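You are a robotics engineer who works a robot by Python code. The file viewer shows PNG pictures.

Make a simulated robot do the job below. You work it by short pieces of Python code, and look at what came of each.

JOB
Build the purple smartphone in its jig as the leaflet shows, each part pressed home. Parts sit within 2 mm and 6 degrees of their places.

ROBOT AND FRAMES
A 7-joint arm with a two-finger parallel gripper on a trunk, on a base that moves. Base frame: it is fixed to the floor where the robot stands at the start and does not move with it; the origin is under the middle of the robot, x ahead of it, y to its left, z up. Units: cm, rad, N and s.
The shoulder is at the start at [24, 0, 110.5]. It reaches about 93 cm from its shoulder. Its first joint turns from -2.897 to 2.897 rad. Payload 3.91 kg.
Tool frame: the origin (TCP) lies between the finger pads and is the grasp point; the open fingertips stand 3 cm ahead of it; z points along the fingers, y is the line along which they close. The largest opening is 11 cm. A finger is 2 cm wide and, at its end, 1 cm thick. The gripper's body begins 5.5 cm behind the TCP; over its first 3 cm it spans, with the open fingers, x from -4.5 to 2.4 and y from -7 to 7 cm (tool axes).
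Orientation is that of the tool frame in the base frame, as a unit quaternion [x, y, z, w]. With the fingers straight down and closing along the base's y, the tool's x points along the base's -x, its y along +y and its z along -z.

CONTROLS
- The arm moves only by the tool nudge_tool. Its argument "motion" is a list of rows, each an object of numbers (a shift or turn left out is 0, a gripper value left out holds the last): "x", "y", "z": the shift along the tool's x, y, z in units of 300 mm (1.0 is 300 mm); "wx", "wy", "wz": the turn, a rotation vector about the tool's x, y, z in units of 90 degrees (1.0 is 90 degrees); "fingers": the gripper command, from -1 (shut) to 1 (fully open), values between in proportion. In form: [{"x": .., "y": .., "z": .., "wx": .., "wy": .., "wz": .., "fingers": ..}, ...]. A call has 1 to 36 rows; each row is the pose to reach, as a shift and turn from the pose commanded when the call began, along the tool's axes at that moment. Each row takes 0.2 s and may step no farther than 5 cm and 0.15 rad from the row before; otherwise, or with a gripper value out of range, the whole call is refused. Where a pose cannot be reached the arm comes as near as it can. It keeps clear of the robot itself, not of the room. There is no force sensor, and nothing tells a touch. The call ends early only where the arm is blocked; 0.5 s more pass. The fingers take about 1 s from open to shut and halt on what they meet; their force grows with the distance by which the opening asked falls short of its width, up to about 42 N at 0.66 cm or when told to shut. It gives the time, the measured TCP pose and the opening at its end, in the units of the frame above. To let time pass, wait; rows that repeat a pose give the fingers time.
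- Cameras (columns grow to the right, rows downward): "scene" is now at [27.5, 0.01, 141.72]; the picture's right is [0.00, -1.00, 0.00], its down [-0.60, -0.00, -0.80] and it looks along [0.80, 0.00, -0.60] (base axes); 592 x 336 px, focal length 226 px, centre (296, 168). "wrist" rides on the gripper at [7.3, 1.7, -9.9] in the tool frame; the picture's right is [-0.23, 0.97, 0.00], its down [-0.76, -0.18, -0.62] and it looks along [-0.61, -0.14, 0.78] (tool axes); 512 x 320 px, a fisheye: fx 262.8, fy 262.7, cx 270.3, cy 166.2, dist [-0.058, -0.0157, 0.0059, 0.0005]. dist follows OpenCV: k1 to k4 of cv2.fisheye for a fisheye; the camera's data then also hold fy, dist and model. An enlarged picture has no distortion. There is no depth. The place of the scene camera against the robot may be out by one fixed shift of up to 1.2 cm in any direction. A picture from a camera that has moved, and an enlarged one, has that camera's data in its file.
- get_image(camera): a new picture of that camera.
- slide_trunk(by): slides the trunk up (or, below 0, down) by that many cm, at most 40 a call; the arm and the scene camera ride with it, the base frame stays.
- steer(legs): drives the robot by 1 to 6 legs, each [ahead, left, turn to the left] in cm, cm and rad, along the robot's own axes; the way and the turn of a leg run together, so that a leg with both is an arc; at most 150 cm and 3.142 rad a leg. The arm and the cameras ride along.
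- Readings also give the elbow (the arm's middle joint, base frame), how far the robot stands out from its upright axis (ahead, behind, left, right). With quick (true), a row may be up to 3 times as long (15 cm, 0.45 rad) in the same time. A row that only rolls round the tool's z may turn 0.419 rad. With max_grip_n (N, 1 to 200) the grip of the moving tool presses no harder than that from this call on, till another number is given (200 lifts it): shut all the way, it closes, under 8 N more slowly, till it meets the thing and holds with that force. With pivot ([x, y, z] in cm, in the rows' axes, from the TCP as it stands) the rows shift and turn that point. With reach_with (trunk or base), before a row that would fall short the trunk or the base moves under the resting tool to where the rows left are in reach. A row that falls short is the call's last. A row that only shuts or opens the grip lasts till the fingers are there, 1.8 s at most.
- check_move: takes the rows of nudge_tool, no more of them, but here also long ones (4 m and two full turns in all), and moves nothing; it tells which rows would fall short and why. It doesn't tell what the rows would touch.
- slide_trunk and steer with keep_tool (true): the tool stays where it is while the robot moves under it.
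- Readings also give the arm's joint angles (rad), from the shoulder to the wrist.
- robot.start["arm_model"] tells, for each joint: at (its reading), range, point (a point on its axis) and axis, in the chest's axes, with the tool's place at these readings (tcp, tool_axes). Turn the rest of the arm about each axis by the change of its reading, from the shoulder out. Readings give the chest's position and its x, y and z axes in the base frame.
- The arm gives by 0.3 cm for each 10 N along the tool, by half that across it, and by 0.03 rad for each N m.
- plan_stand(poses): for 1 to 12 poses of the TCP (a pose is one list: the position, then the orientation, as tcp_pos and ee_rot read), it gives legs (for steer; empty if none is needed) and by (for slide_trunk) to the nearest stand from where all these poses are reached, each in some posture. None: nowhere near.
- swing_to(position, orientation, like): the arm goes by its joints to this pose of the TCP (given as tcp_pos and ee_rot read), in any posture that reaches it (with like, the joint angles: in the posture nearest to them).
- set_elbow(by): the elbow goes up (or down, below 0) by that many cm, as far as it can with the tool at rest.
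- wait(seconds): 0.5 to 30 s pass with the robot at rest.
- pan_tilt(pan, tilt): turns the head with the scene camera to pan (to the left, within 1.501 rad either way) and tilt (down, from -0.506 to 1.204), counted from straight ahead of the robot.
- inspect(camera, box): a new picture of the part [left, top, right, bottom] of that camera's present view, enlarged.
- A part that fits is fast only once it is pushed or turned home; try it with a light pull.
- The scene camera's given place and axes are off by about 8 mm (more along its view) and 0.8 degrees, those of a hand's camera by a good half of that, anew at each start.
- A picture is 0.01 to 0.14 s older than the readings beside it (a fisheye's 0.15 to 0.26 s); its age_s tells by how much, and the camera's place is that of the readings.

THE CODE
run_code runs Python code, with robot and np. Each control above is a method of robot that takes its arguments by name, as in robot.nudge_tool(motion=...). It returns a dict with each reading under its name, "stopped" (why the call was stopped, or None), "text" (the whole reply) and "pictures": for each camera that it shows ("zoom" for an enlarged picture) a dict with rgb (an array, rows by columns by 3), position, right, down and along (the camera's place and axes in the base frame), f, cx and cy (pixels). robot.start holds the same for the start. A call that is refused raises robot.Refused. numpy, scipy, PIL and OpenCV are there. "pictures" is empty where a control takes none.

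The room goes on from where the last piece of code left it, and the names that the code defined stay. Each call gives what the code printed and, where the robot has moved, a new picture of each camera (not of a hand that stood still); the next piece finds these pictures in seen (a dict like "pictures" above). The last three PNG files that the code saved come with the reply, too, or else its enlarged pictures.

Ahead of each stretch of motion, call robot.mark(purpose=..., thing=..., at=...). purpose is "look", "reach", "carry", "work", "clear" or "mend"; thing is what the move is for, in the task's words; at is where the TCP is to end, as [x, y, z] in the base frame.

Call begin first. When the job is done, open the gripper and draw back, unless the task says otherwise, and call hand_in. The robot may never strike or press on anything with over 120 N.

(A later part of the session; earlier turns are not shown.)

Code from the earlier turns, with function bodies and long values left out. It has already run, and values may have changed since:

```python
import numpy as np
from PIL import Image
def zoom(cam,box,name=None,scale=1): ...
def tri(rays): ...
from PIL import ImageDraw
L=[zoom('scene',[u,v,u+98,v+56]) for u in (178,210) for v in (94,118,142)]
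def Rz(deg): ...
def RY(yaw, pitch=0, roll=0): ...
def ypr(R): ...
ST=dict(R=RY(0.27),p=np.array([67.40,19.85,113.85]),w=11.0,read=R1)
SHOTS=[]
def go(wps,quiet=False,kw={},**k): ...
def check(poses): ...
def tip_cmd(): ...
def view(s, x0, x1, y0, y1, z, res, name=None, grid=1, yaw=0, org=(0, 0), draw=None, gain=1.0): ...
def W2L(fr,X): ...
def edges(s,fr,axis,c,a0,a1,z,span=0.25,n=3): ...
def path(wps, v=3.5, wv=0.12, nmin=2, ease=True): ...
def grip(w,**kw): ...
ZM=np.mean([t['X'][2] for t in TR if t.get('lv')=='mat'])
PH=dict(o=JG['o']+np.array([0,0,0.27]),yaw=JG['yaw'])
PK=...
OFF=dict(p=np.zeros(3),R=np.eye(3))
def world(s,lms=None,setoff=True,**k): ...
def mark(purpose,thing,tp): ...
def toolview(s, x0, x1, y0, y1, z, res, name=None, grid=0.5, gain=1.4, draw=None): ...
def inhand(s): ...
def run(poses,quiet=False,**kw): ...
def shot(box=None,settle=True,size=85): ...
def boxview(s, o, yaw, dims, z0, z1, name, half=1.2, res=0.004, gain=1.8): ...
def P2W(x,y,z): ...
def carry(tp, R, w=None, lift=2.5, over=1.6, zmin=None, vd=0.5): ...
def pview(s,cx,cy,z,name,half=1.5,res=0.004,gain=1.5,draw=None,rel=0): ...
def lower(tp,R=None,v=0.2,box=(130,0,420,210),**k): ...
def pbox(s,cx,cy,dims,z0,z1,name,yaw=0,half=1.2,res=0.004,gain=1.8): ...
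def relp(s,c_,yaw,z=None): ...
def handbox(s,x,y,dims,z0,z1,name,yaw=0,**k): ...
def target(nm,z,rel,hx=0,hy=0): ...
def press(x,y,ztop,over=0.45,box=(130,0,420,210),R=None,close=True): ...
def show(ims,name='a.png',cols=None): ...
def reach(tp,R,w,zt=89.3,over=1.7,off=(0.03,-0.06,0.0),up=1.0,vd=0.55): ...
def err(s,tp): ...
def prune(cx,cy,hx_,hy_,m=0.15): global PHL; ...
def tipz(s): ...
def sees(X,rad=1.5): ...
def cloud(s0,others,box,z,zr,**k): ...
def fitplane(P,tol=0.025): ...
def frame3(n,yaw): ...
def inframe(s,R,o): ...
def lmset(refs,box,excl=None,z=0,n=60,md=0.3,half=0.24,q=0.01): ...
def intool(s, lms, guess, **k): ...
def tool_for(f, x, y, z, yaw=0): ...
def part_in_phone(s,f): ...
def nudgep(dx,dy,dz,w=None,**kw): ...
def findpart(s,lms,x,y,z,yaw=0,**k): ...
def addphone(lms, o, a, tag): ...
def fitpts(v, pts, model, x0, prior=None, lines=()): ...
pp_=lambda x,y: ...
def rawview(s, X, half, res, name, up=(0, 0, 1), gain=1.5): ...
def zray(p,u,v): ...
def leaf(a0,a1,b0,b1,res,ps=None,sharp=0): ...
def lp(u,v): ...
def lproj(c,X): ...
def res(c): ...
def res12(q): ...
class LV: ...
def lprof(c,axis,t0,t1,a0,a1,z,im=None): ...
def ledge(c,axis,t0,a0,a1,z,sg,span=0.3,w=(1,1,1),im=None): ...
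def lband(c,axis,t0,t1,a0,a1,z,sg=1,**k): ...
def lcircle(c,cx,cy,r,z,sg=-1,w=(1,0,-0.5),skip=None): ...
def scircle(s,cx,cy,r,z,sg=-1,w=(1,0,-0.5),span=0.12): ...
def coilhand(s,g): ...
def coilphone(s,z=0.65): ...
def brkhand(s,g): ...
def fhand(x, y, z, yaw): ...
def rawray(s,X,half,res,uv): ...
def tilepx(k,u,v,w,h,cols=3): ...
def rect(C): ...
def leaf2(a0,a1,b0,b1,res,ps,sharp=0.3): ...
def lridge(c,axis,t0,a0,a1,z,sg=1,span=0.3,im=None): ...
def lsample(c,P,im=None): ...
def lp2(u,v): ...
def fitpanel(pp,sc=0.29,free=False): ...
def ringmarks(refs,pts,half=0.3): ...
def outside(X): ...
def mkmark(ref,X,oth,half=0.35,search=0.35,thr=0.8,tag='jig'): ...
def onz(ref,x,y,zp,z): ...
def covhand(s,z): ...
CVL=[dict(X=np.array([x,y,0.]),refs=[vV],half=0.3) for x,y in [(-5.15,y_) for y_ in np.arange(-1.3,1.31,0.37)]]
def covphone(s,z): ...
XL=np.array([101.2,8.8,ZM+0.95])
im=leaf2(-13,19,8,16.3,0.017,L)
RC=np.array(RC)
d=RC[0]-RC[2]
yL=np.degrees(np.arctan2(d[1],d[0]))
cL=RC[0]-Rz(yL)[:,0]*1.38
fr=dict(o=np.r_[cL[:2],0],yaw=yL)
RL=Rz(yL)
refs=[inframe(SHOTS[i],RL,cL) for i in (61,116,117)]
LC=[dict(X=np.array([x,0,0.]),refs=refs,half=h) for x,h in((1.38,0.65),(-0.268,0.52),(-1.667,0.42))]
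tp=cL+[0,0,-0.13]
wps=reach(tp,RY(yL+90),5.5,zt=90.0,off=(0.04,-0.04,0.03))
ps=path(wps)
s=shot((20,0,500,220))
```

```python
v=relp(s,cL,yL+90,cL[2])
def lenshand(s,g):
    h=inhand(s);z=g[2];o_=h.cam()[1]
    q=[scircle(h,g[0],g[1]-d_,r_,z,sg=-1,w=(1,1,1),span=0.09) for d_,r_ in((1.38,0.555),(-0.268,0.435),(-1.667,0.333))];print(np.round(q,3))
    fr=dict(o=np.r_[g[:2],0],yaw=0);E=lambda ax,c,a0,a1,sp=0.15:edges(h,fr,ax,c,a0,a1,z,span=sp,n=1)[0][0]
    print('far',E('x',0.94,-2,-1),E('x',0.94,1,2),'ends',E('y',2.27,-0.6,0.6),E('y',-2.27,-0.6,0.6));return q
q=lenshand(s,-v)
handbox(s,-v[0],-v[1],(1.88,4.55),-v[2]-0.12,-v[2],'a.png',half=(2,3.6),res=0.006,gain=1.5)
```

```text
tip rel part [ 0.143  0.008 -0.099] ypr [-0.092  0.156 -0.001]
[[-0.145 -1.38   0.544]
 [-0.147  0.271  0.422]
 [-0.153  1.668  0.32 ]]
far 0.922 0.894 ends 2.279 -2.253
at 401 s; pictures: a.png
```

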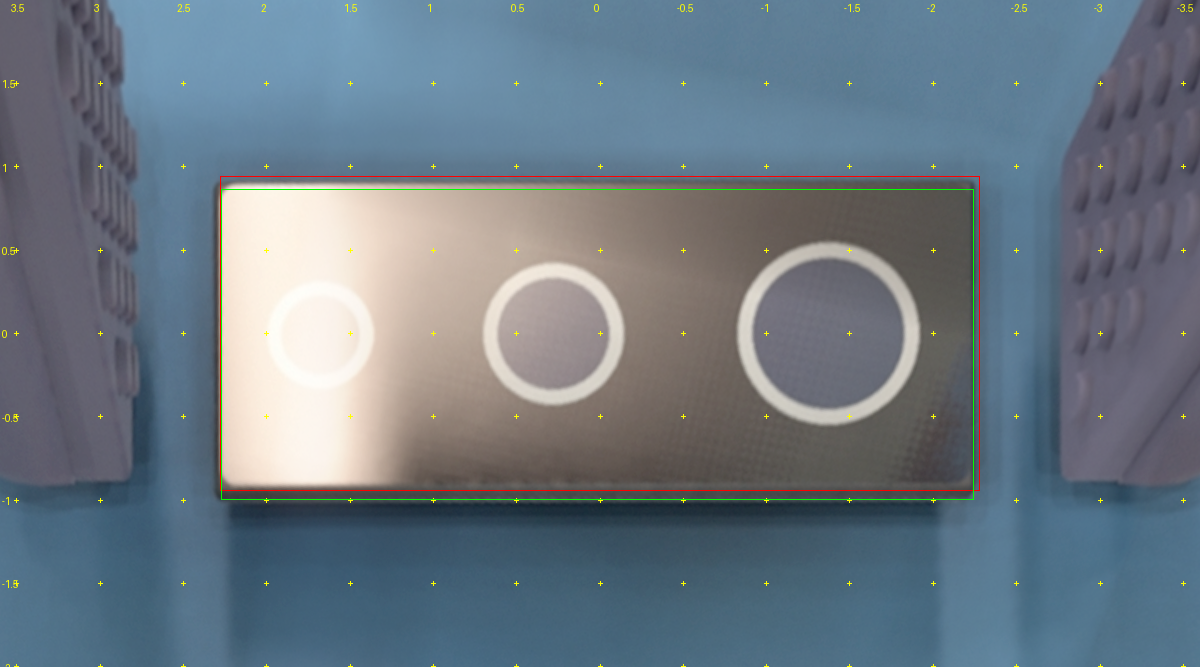

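```python
grip(0,max_grip_n=7,quiet=True)
s=shot((130,0,420,210));sL1=s;print(s.read['width'])
q=np.array(lenshand(s,[-0.148,0,0.10]))
assert 4.35<s.read['width']<4.65
def flens(q):
    d=q[0,:2]-q[2,:2];k=3.047/np.linalg.norm(d);c=q[0,:2]-d*1.38/3.047;yaw=np.degrees(np.arctan2(d[1],d[0]));print('scale',k,'c',c,'yaw',yaw);return fhand(c[0],c[1],0.10,yaw)
f=flens(q)
OFF.update(p=np.array([0.02,-0.06,-0.02]),R=np.eye(3))
tg,Rg=tool_for(f,*PK['lens'],0.95+0.65);print(ypr(Rg),W2L(PH,tg))
mark('carry','lens cover',tool_for(f,*PK['lens'],1.08)[0])
go(carry(tg,Rg,zmin=90.5,over=1.1),quiet=True)
s=shot((20,0,500,220));sL2=s
world(s);q=np.array(lenshand(s,[-0.148,0,0.10]));f=flens(q);o,a=part_in_phone(s,f)
print([np.round(W2L(PH,t['X']),1).tolist() for t in s.last['used']],np.round(s.last['e'],1))
pview(s,4,0,0.83,'a.png',half=(6.2,6),res=0.012)
rawview(s,P2W(5.2,-3.8,0.1),(3,1.5),0.004,'b.png',gain=2.2)
```

```text
4.56
[[-0.123 -1.406  0.547]
 [-0.145  0.25   0.422]
 [-0.162  1.649  0.32 ]]
far 0.958 0.891 ends 2.251 -2.267
scale 0.9972874053021007 c [-0.141 -0.022] yaw -89.27243113327314
[78.551  0.    -0.   ] [5.565 2.789 1.5  ]
locate: n 15 of 26 inl 15 med 0.35 sd deg [0.046 0.054 0.021] cm [0.008 0.008 0.015] | shift [ 0.082 -0.037  0.008] [-0.02  -0.046 -0.011]
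shot 143 tip [90.899  0.691 88.847] in phone [5.437 2.754 1.452] tip-cmd [-0.112 -0.071 -0.068] [-0.029 -0.11  -0.05 ] w 4.56
[[-0.119 -1.407  0.547]
 [-0.138  0.253  0.425]
 [-0.158  1.651  0.321]]
far 0.953 0.909 ends 2.282 -2.293
scale 0.9961707734654077 c [-0.137 -0.022] yaw -89.27756637916984
part in phone [5.457 2.617 1.551] ypr [-0.034  0.049  0.111]
[[-13.0, 4.5, -2.3], [-12.2, 8.5, -2.3], [-12.2, 2.5, -2.3], [-12.2, 4.5, -2.3], [-3.7, -6.7, -2.3], [-12.2, 0.5, -2.3], [-12.2, 6.6, -2.3], [7.3, -12.3, -2.3], [-6.0, -6.2, -2.3], [-12.2, -9.5, -2.3], [-12.2, -7.5, -2.3], [-12.2, -5.5, -2.3], [-12.2, -3.5, -2.3], [-12.2, -1.5, -2.3], [9.7, -4.3, -1.9]] [0.5 0.6 0.4 0.1 0.4 0.3 0.1 1.8 0.2 0.2 0.2 0.2 0.3 0.4 0.5]
at 408 s; pictures: scene, wrist, a.png, b.png
```

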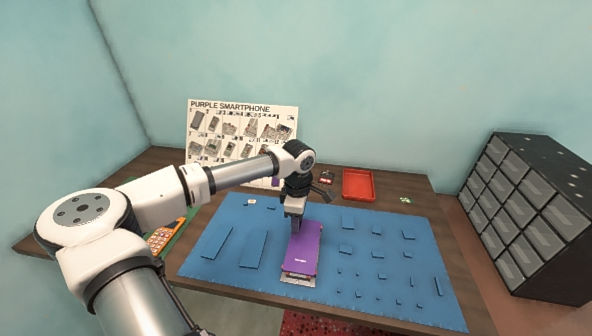

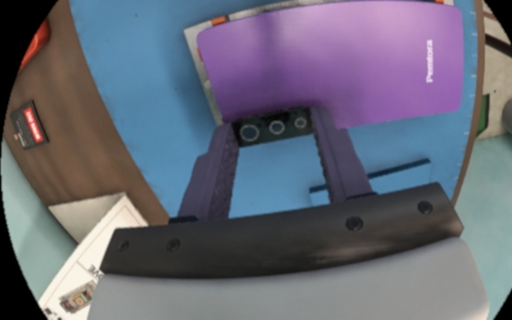

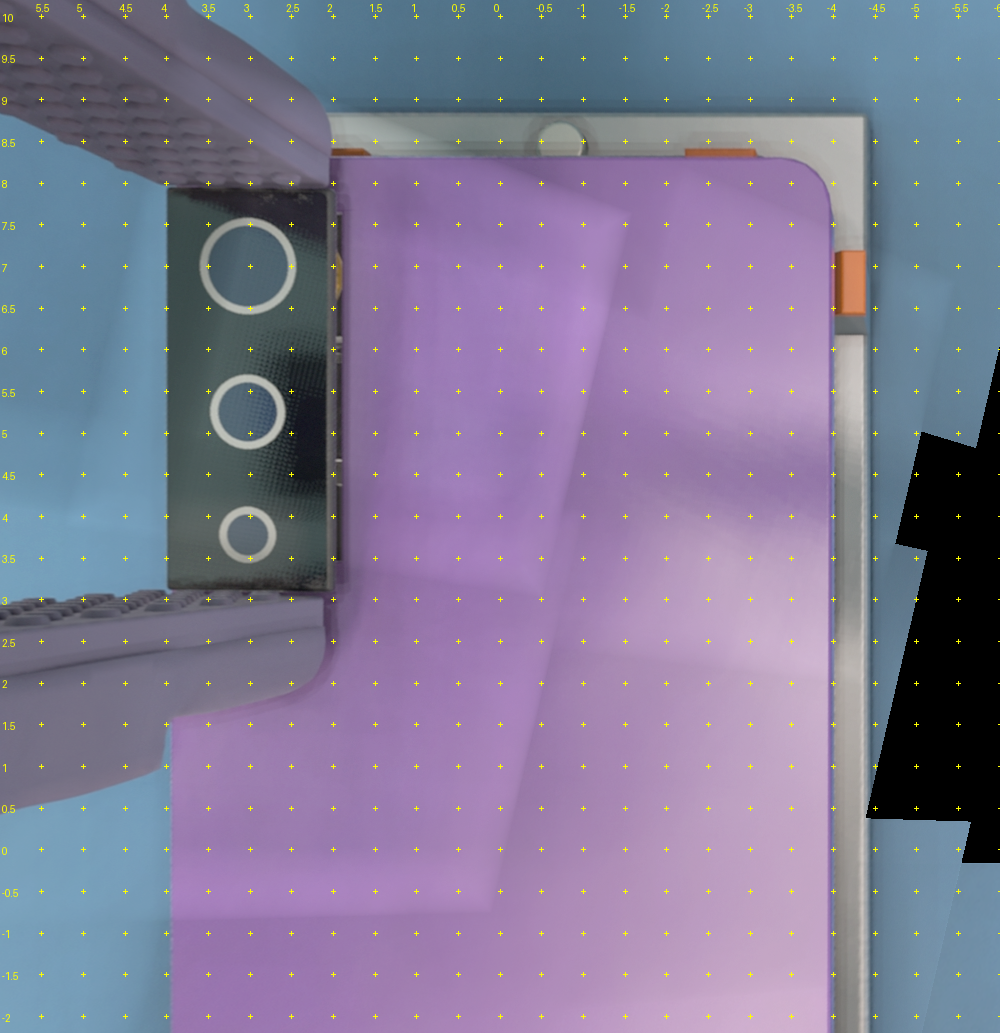

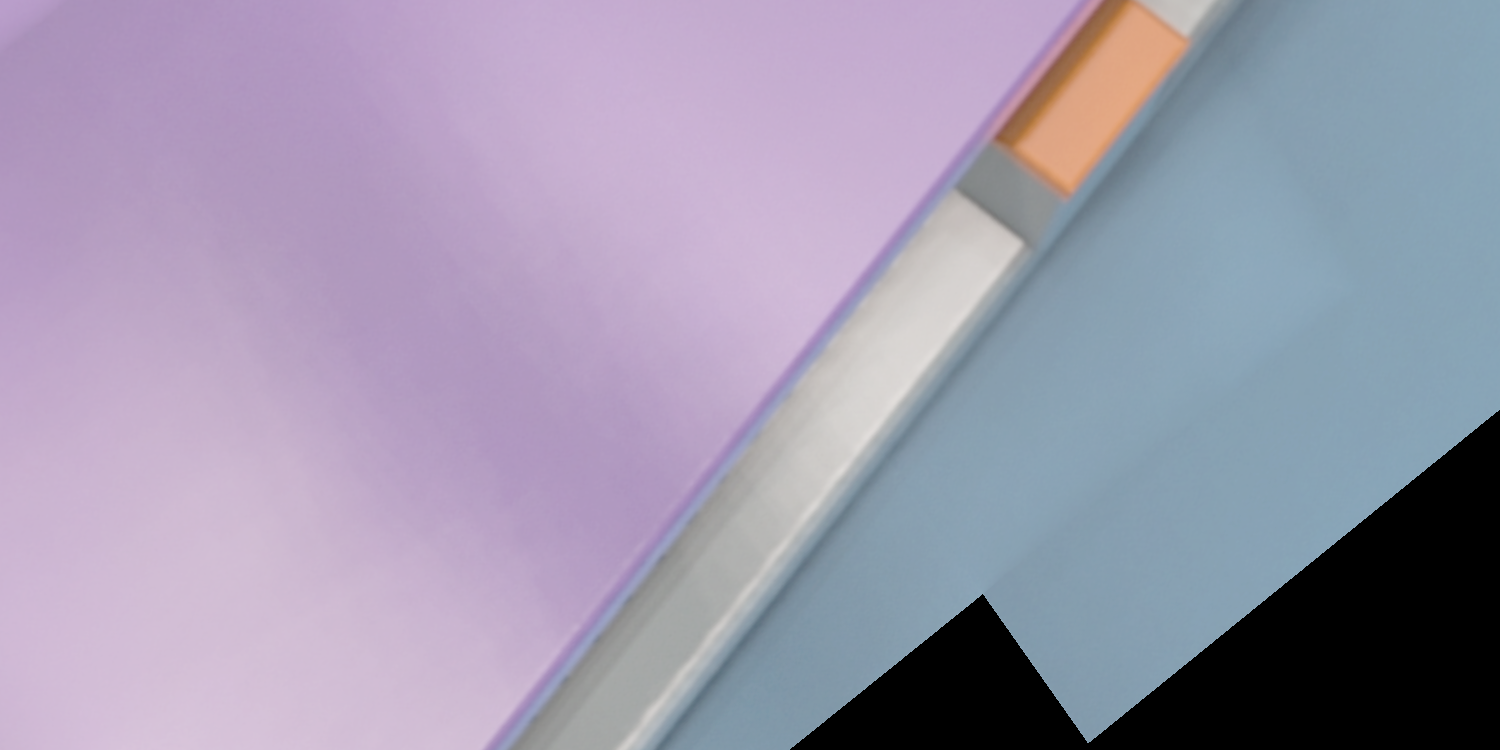

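```python
oc,ac=findpart(s,CVL,-0.02,0,0.83,sr=0.002,sp=0.1)
h=inframe(s,Rz(PH['yaw']),P2W(0,0,0));z0=dict(o=np.zeros(3),yaw=0)
for z in (0.83,0.95): print(z,[edges(h,z0,'y',3.95,x-0.4,x+0.4,z,span=0.2,n=1) for x in(-6,-3,-1)],edges(h,z0,'x',-8.35,-2,2,z,span=0.25,n=1),edges(h,z0,'x',8.33,-1.5,1,z,span=0.25,n=1))
addphone(CVL,np.array([oc[0],oc[1],oc[2]]),np.zeros(3),'cover')
OFF['p']=0.7*OFF['p']+0.3*np.array([0.0,-0.05,-0.02]);OFF['R']=np.eye(3)
tg,Rg=tool_for(f,*PK['lens'],1.13)
s=lower(tg,Rg,v=0.15,box=(20,0,500,220));sL3=s;o,a=part_in_phone(s,f)
pbox(s,*PK['lens'],(4.55,1.88),o[2]-0.12,o[2],'a.png',half=(3.4,2.4),res=0.007)
```

```text
locate: n 8 of 8 inl 8 med 0.12 sd deg [0.111 0.113 0.103] cm [0.03  0.023 0.049] | shift [ 0.043 -0.021  0.025] [-0.025  0.017 -0.005]
part in phone [-0.061  0.019  0.804] ypr [ 0.025 -0.005  0.017]
0.83 [[(3.95, -3.6)], [(3.951, -3.9)], [(3.951, -3.8)]] [(-8.38, 3.7)] [(8.316, -3.2)]
0.95 [[(3.875, -3.5)], [(3.874, -3.9)], [(3.875, -3.9)]] [(-8.278, 3.6)] [(8.277, -3.2)]
shot 144 tip [91.027  0.697 88.406] in phone [5.561 2.784 1.012] tip-cmd [-0.082 -0.065 -0.072] [-0.033 -0.109 -0.07 ] w 4.56
part in phone [5.581 2.647 1.111] ypr [-0.033  0.068  0.11 ]
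at 410 s; pictures: scene, wrist, a.png
```

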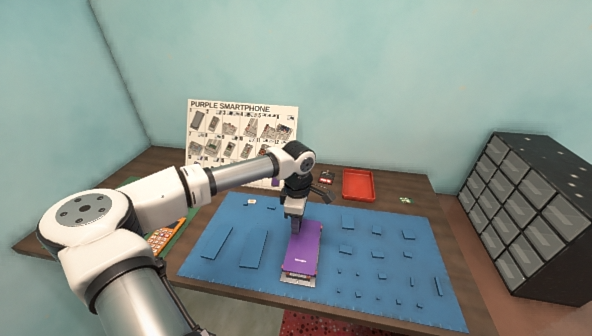

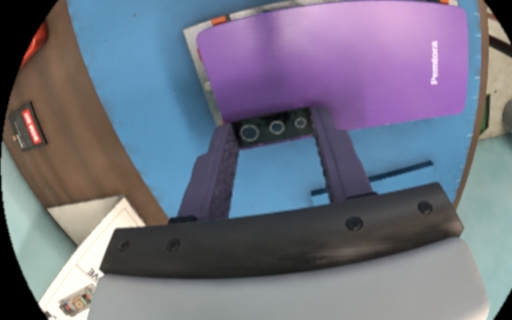

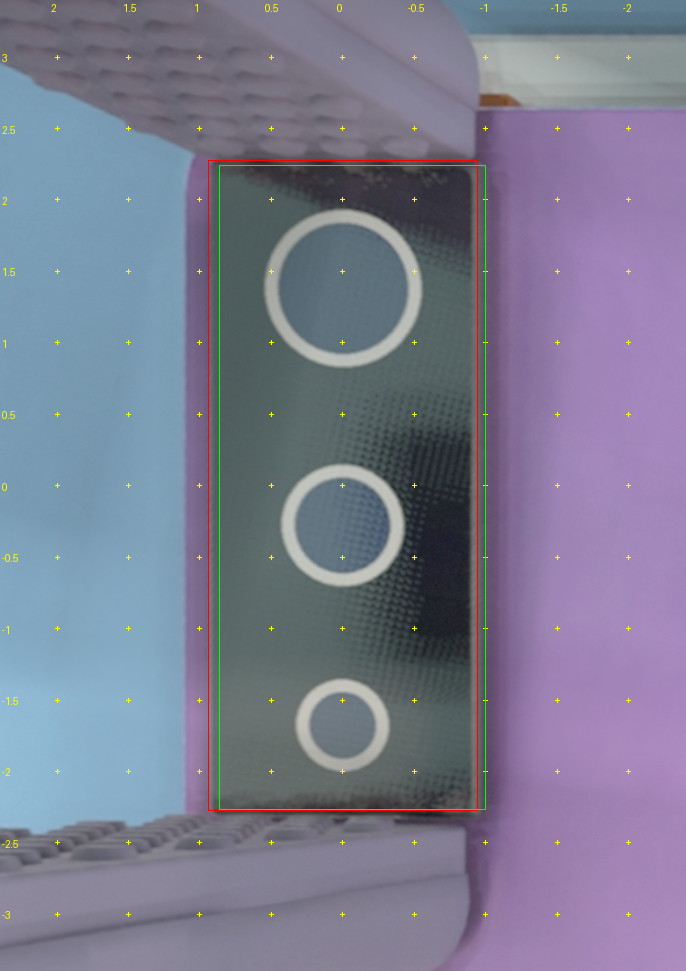

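```python
nudgep(0,0,-0.05,5.05)
mark('work','lens cover (press home)',P2W(*PK['lens'],1.0))
go([(tip_cmd()+[0,0,0.5],ST['R'],None,0.3)],quiet=True)
s=shot((20,0,500,220));world(s,setoff=False,quiet=True);sL4=s
def lensphone(s,z):
    h=inframe(s,Rz(PH['yaw']),P2W(0,0,0));o_=h.cam()[1]
    q=np.array([scircle(h,PK['lens'][0]+d_,PK['lens'][1],r_,z,sg=-1,w=(1,1,1),span=0.09) for d_,r_ in((1.38,0.555),(-0.268,0.435),(-1.667,0.333))]);print(np.round(q,3))
    d=q[0,:2]-q[2,:2];k=3.056/np.linalg.norm(d);c=q[0,:2]-d*1.38/3.047;X=o_+(np.r_[c,z]-o_)*k;print('lens in phone',X,np.degrees(np.arctan2(d[1],d[0])));return X
lensphone(sL3,1.11);X=lensphone(s,1.05)
pbox(s,*PK['lens'],(4.55,1.88),X[2]-0.12,X[2],'a.png',half=(3.4,2.4),res=0.007)
```

```text
shot 145 tip [91.078  0.746 88.91 ] in phone [5.602 2.842 1.515] tip-cmd [-0.031 -0.016 -0.019] [-0.025 -0.121 -0.029] w 5.06
[[6.967 2.646 0.548]
 [5.307 2.649 0.425]
 [3.908 2.65  0.321]]
lens in phone [5.58  2.639 1.124] -0.07933857097494157
[[6.952 2.655 0.547]
 [5.293 2.676 0.426]
 [3.889 2.691 0.323]]
lens in phone [5.561 2.655 1.08 ] -0.6663524778093046
at 412 s; pictures: scene, wrist, a.png
```

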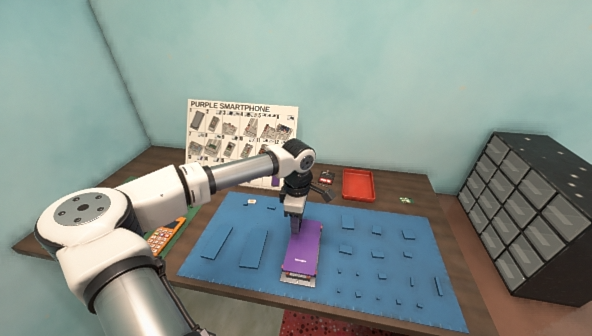

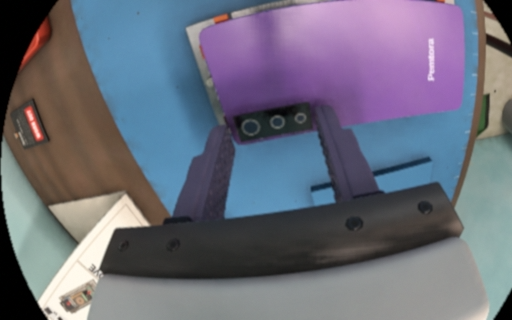

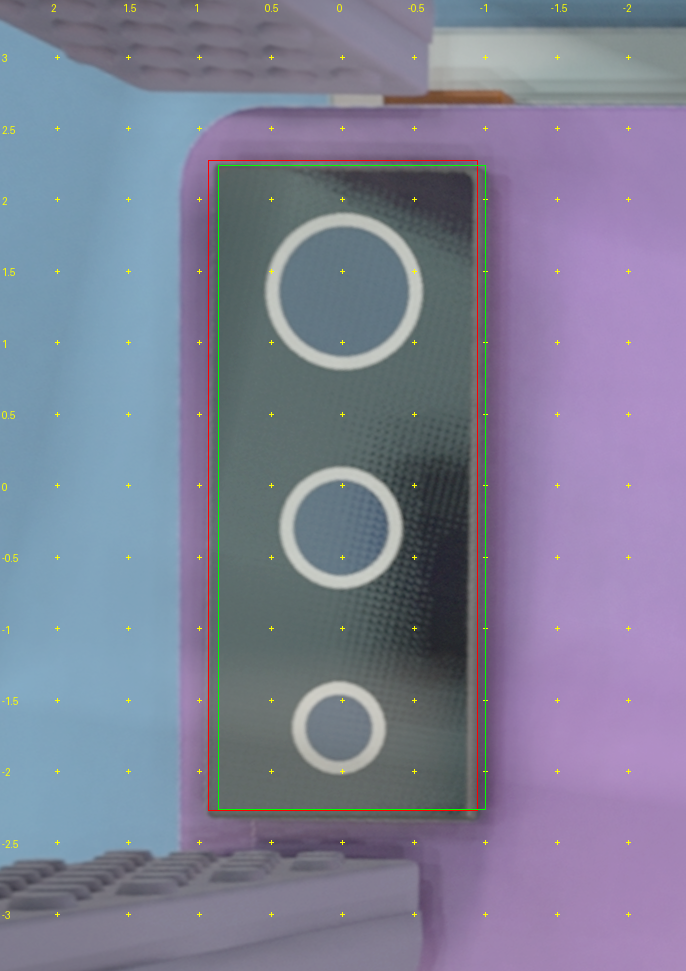

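```python
OFF['p']=np.array([-0.03,-0.02,-0.03])
s=press(5.57,2.65,0.94,over=0.58,box=(20,0,500,220));sL5=s
h=inframe(s,Rz(PH['yaw']),P2W(0,0,0))
for z in (0.95,):
    print([scircle(h,PK['lens'][0]+d_,PK['lens'][1],r_,z,sg=-1,w=(1,1,1),span=0.09) for d_,r_ in((1.38,0.555),(-1.667,0.333))])
pbox(s,*PK['lens'],(4.55,1.88),0.83,0.95,'a.png',half=(3.4,2.4),res=0.007)
print([(t[0],t[3]) for t in sees(P2W(5.2,-3.8,0.1),0.9)])
```

```text
shot 146 tip [90.961  0.545 88.409] in phone [5.525 2.622 1.014] tip-cmd [-0.08  -0.039  0.524] [-0.034 -0.118  0.089] w 0.02
[array([6.969, 2.631, 0.545]), array([3.917, 2.67 , 0.323])]
[(21, [0.03, 0.39, -0.92]), (22, [0.03, 0.41, -0.91]), (23, [0.03, 0.41, -0.91]), (24, [0.03, 0.39, -0.92]), (25, [0.04, 0.4, -0.91]), (26, [0.03, 0.4, -0.91]), (27, [0.03, 0.4, -0.91]), (28, [0.03, 0.4, -0.91]), (29, [0.03, 0.4, -0.92]), (32, [0.01, 0.28, -0.96]), (33, [0.01, 0.3, -0.96]), (34, [0.01, 0.29, -0.96]), (35, [0.03, 0.29, -0.96]), (38, [0.65, -0.05, -0.76]), (51, [0.39, -0.51, -0.77]), (52, [0.4, -0.52, -0.75]), (53, [0.39, -0.51, -0.77]), (54, [0.4, -0.52, -0.75]), (57, [0.33, -0.51, -0.8]), (58, [0.34, -0.52, -0.78]), (59, [0.33, -0.51, -0.79]), (60, [0.34, -0.52, -0.78]), (63, [0.25, -0.51, -0.82]), (64, [0.26, -0.53, -0.81]), (65, [0.25, -0.51, -0.82]), (66, [0.26, -0.52, -0.81]), (67, [0.25, -0.53, -0.81]), (68, [0.25, -0.52, -0.81]), (69, [0.25, -0.53, -0.81]), (70, [0.25, -0.51, -0.82]), (71, [0.25, -0.52, -0.82]), (72, [0.26, -0.53, -0.81]), (73, [0.26, -0.53, -0.81]), (74, [0.26, -0.53, -0.81]), (75, [0.25, -0.52, -0.81]), (76, [0.26, -0.52, -0.81]), (77, [0.24, -0.51, -0.82]), (78, [0.25, -0.52, -0.82]), (82, [0.17, 0.26, -0.95]), (83, [0.16, 0.27, -0.95]), (84, [0.16, 0.26, -0.95]), (85, [0.16, 0.29, -0.94]), (86, [-0.27, 0.6, -0.75]),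 (87, [-0.28, 0.6, -0.75]), (88, [0.14, 0.27, -0.95]), (89, [0.14, 0.28, -0.95]), (90, [0.14, 0.27, -0.95]), (91, [0.14, 0.28, -0.95]), (94, [0.7, 0.09, -0.71]), (98, [0.16, 0.48, -0.86]), (99, [0.16, 0.48, -0.86]), (118, [-0.41, -0.01, -0.91]), (119, [-0.41, -0.01, -0.91]), (120, [-0.4, -0.0, -0.92]), (121, [-0.41, -0.0, -0.91]), (122, [-0.02, 0.91, -0.41]), (128, [-0.24, 0.9, -0.37]), (134, [-0.49, 0.01, -0.87]), (137, [-0.19, -0.13, -0.97]), (138, [-0.19, -0.13, -0.97]), (139, [-0.18, -0.12, -0.98]), (140, [-0.19, -0.13, -0.97]), (143, [0.11, 0.05, -0.99]), (144, [0.1, 0.06, -0.99]), (145, [0.09, 0.05, -0.99]), (146, [0.11, 0.07, -0.99])]
at 418 s; pictures: scene, wrist, a.png
```

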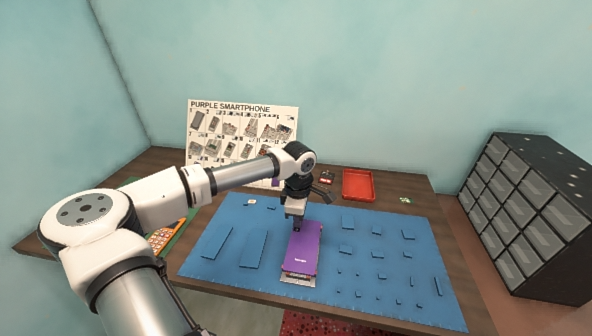

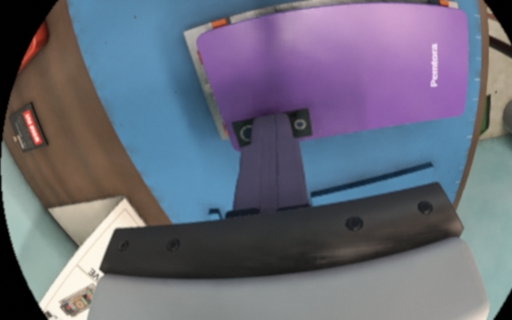

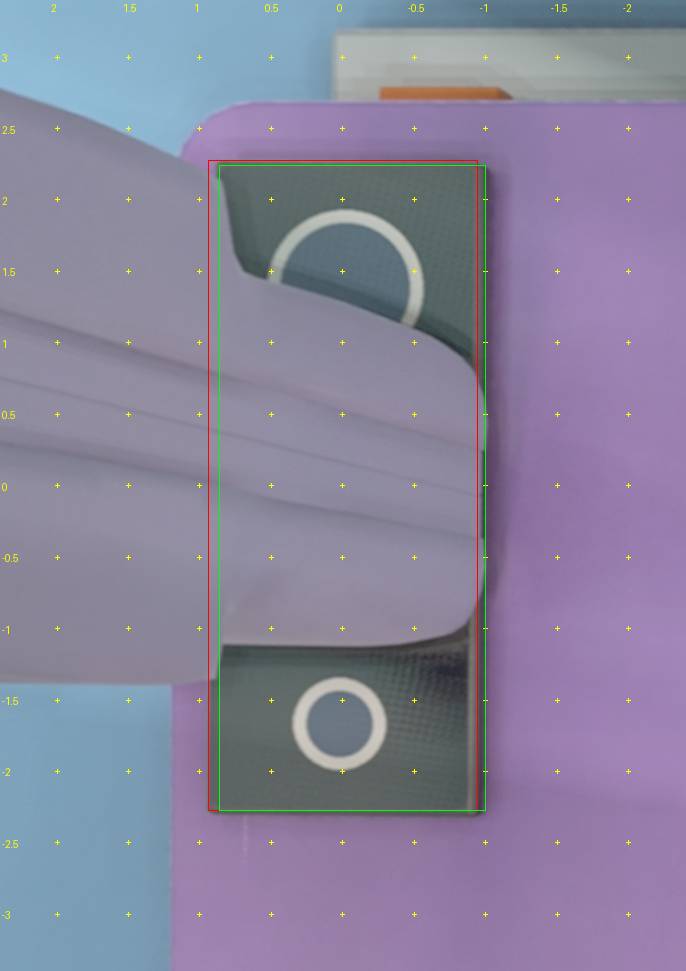

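```python
def wallview(s,y,name,x0=3.2,x1=7.8,z0=-0.8,z1=1.0,res=0.004,gain=2.2,fr=None):
    xs=np.arange(x1,x0,-res);zs=np.arange(z1,z0,-res);Xg,Zg=np.meshgrid(xs,zs)
    P=np.stack([Xg,0*Xg+y,Zg],-1)@Rz(PH['yaw']).T+PH['o'];out=s.sample(P);im=Image.fromarray((255*(out/255.)**(1/gain)).astype(np.uint8));d=ImageDraw.Draw(im)
    for gx in np.arange(np.ceil(x0*2)/2,x1,0.5):
        d.text(((x1-gx)/res-6,2),'%g'%gx,fill=(255,255,0))
        for gz in np.arange(np.ceil(z0*5)/5,z1,0.2):
            c,r_=(x1-gx)/res,(z1-gz)/res;d.line([c-2,r_,c+2,r_],fill=(255,255,0));d.line([c,r_-2,c,r_+2],fill=(255,255,0))
    for gz in np.arange(np.ceil(z0*5)/5,z1,0.2): d.text((2,(z1-gz)/res-5),'%g'%round(gz,1),fill=(255,255,0))
    im.save(name)
for k,i in enumerate((122,128,86,98,21,91)): wallview(SHOTS[i],-3.8,'t%d.png'%k,res=0.005)
show(['t%d.png'%k for k in range(6)],'a.png',cols=2)
for k,i in enumerate((21,51,57,63)): pview(SHOTS[i],5.2,-2.4,0.0,'t%d.png'%k,half=(1.7,2.2),res=0.005)
show(['t%d.png'%k for k in range(4)],'b.png',cols=2)
```

```text
at 418 s; pictures: a.png, b.png
```

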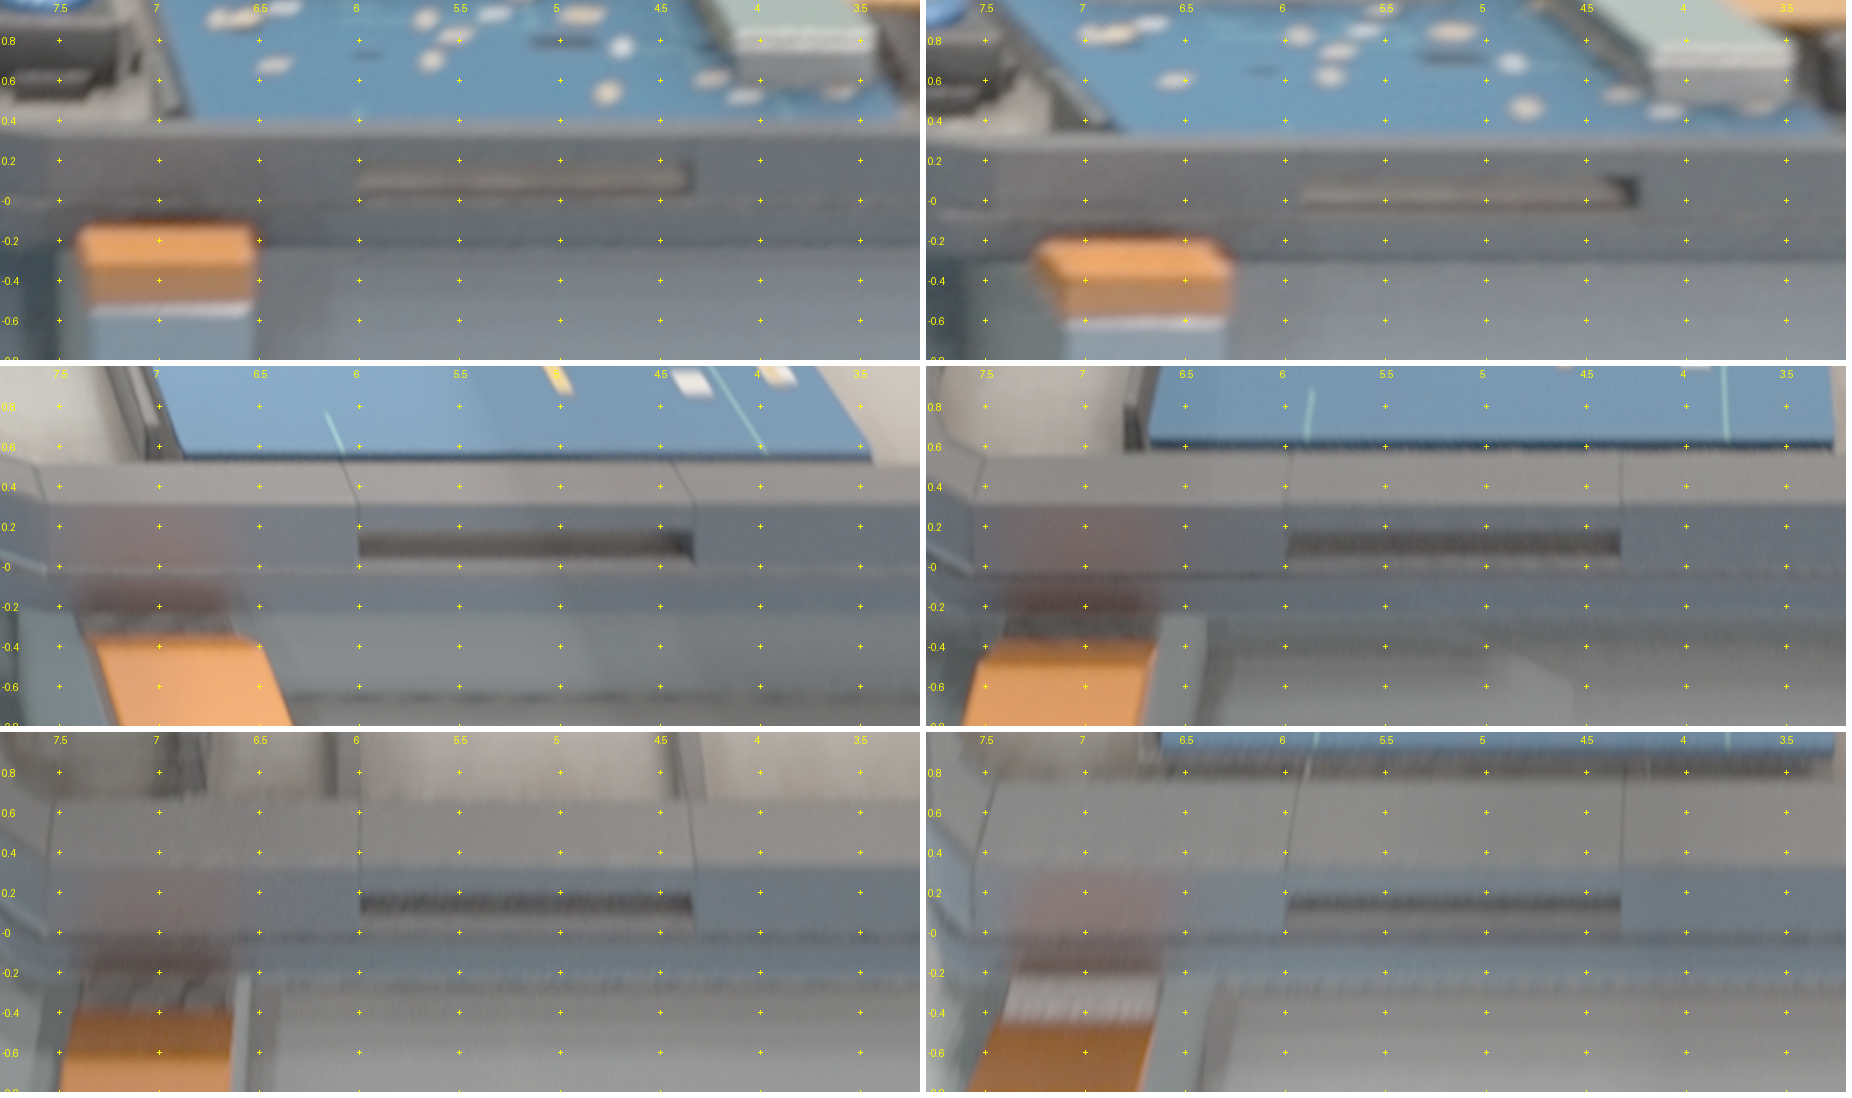

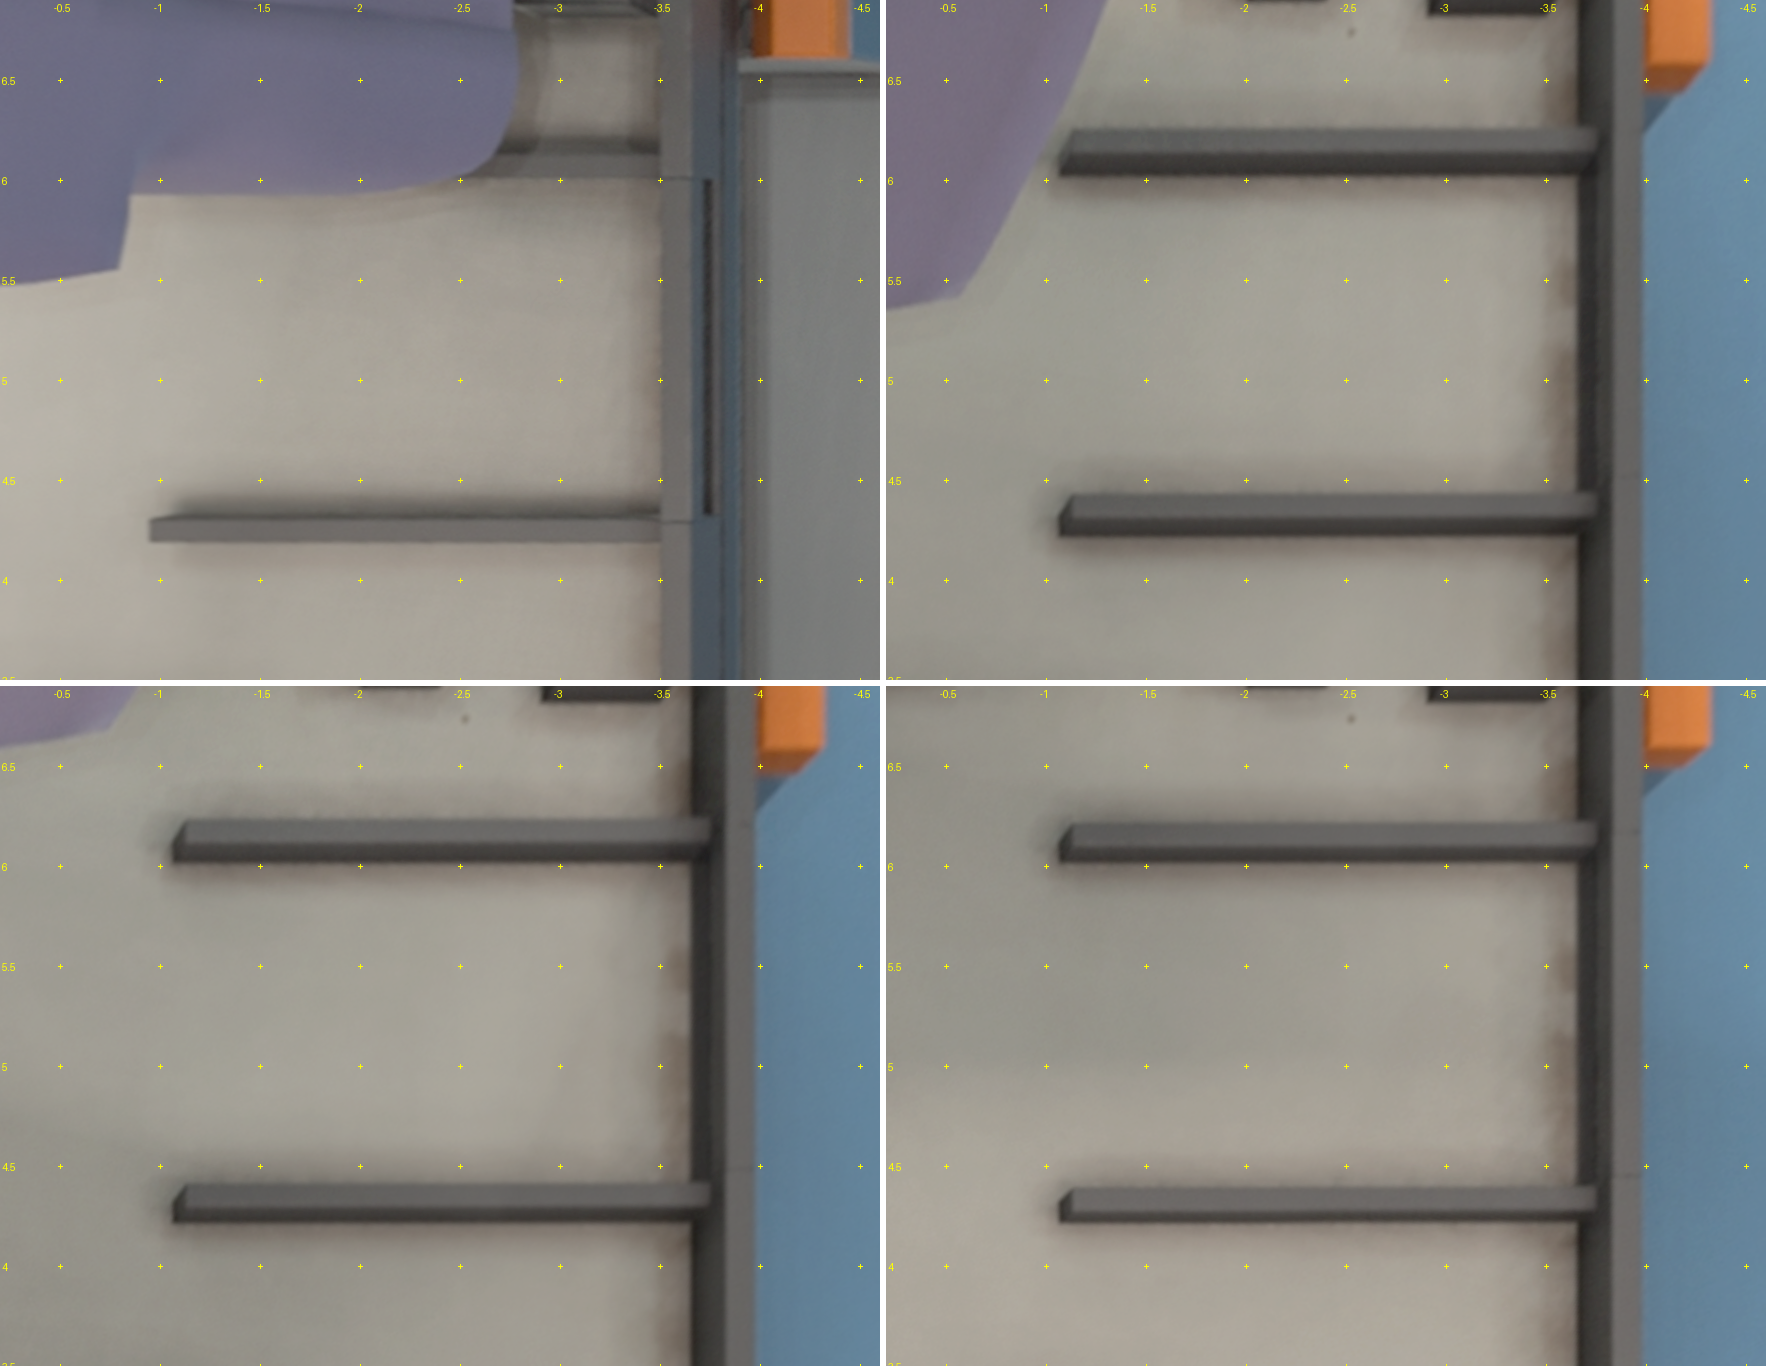

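```python
P=cloud(SHOTS[141],[SHOTS[i] for i in (61,116,117,139,140)],(103.2,104.6,15.5,17.1),ZM+0.18,(ZM-0.1,ZM+0.5));print(np.round(P-[0,0,ZM],3))
XT=np.array([103.85,16.2,ZM+0.15])
for k,i in enumerate((61,141,140,116)): rawview(SHOTS[i],XT,(1.9,1.5),0.004,'t%d.png'%k,gain=1.3)
show(['t%d.png'%k for k in range(4)],'a.png',cols=2)
pz=zoom('scene',[238,195,264,210],'b.png',scale=2)
```

```text
[[103.947  16.854   0.171]
 [104.281  16.034   0.185]
 [104.309  16.398   0.178]
 [103.812  15.688   0.19 ]
 [103.48   16.489   0.174]
 [103.415  15.743   0.184]
 [104.222  15.653   0.19 ]
 [104.338  16.795   0.171]]
at 418 s; pictures: a.png, b.png
```

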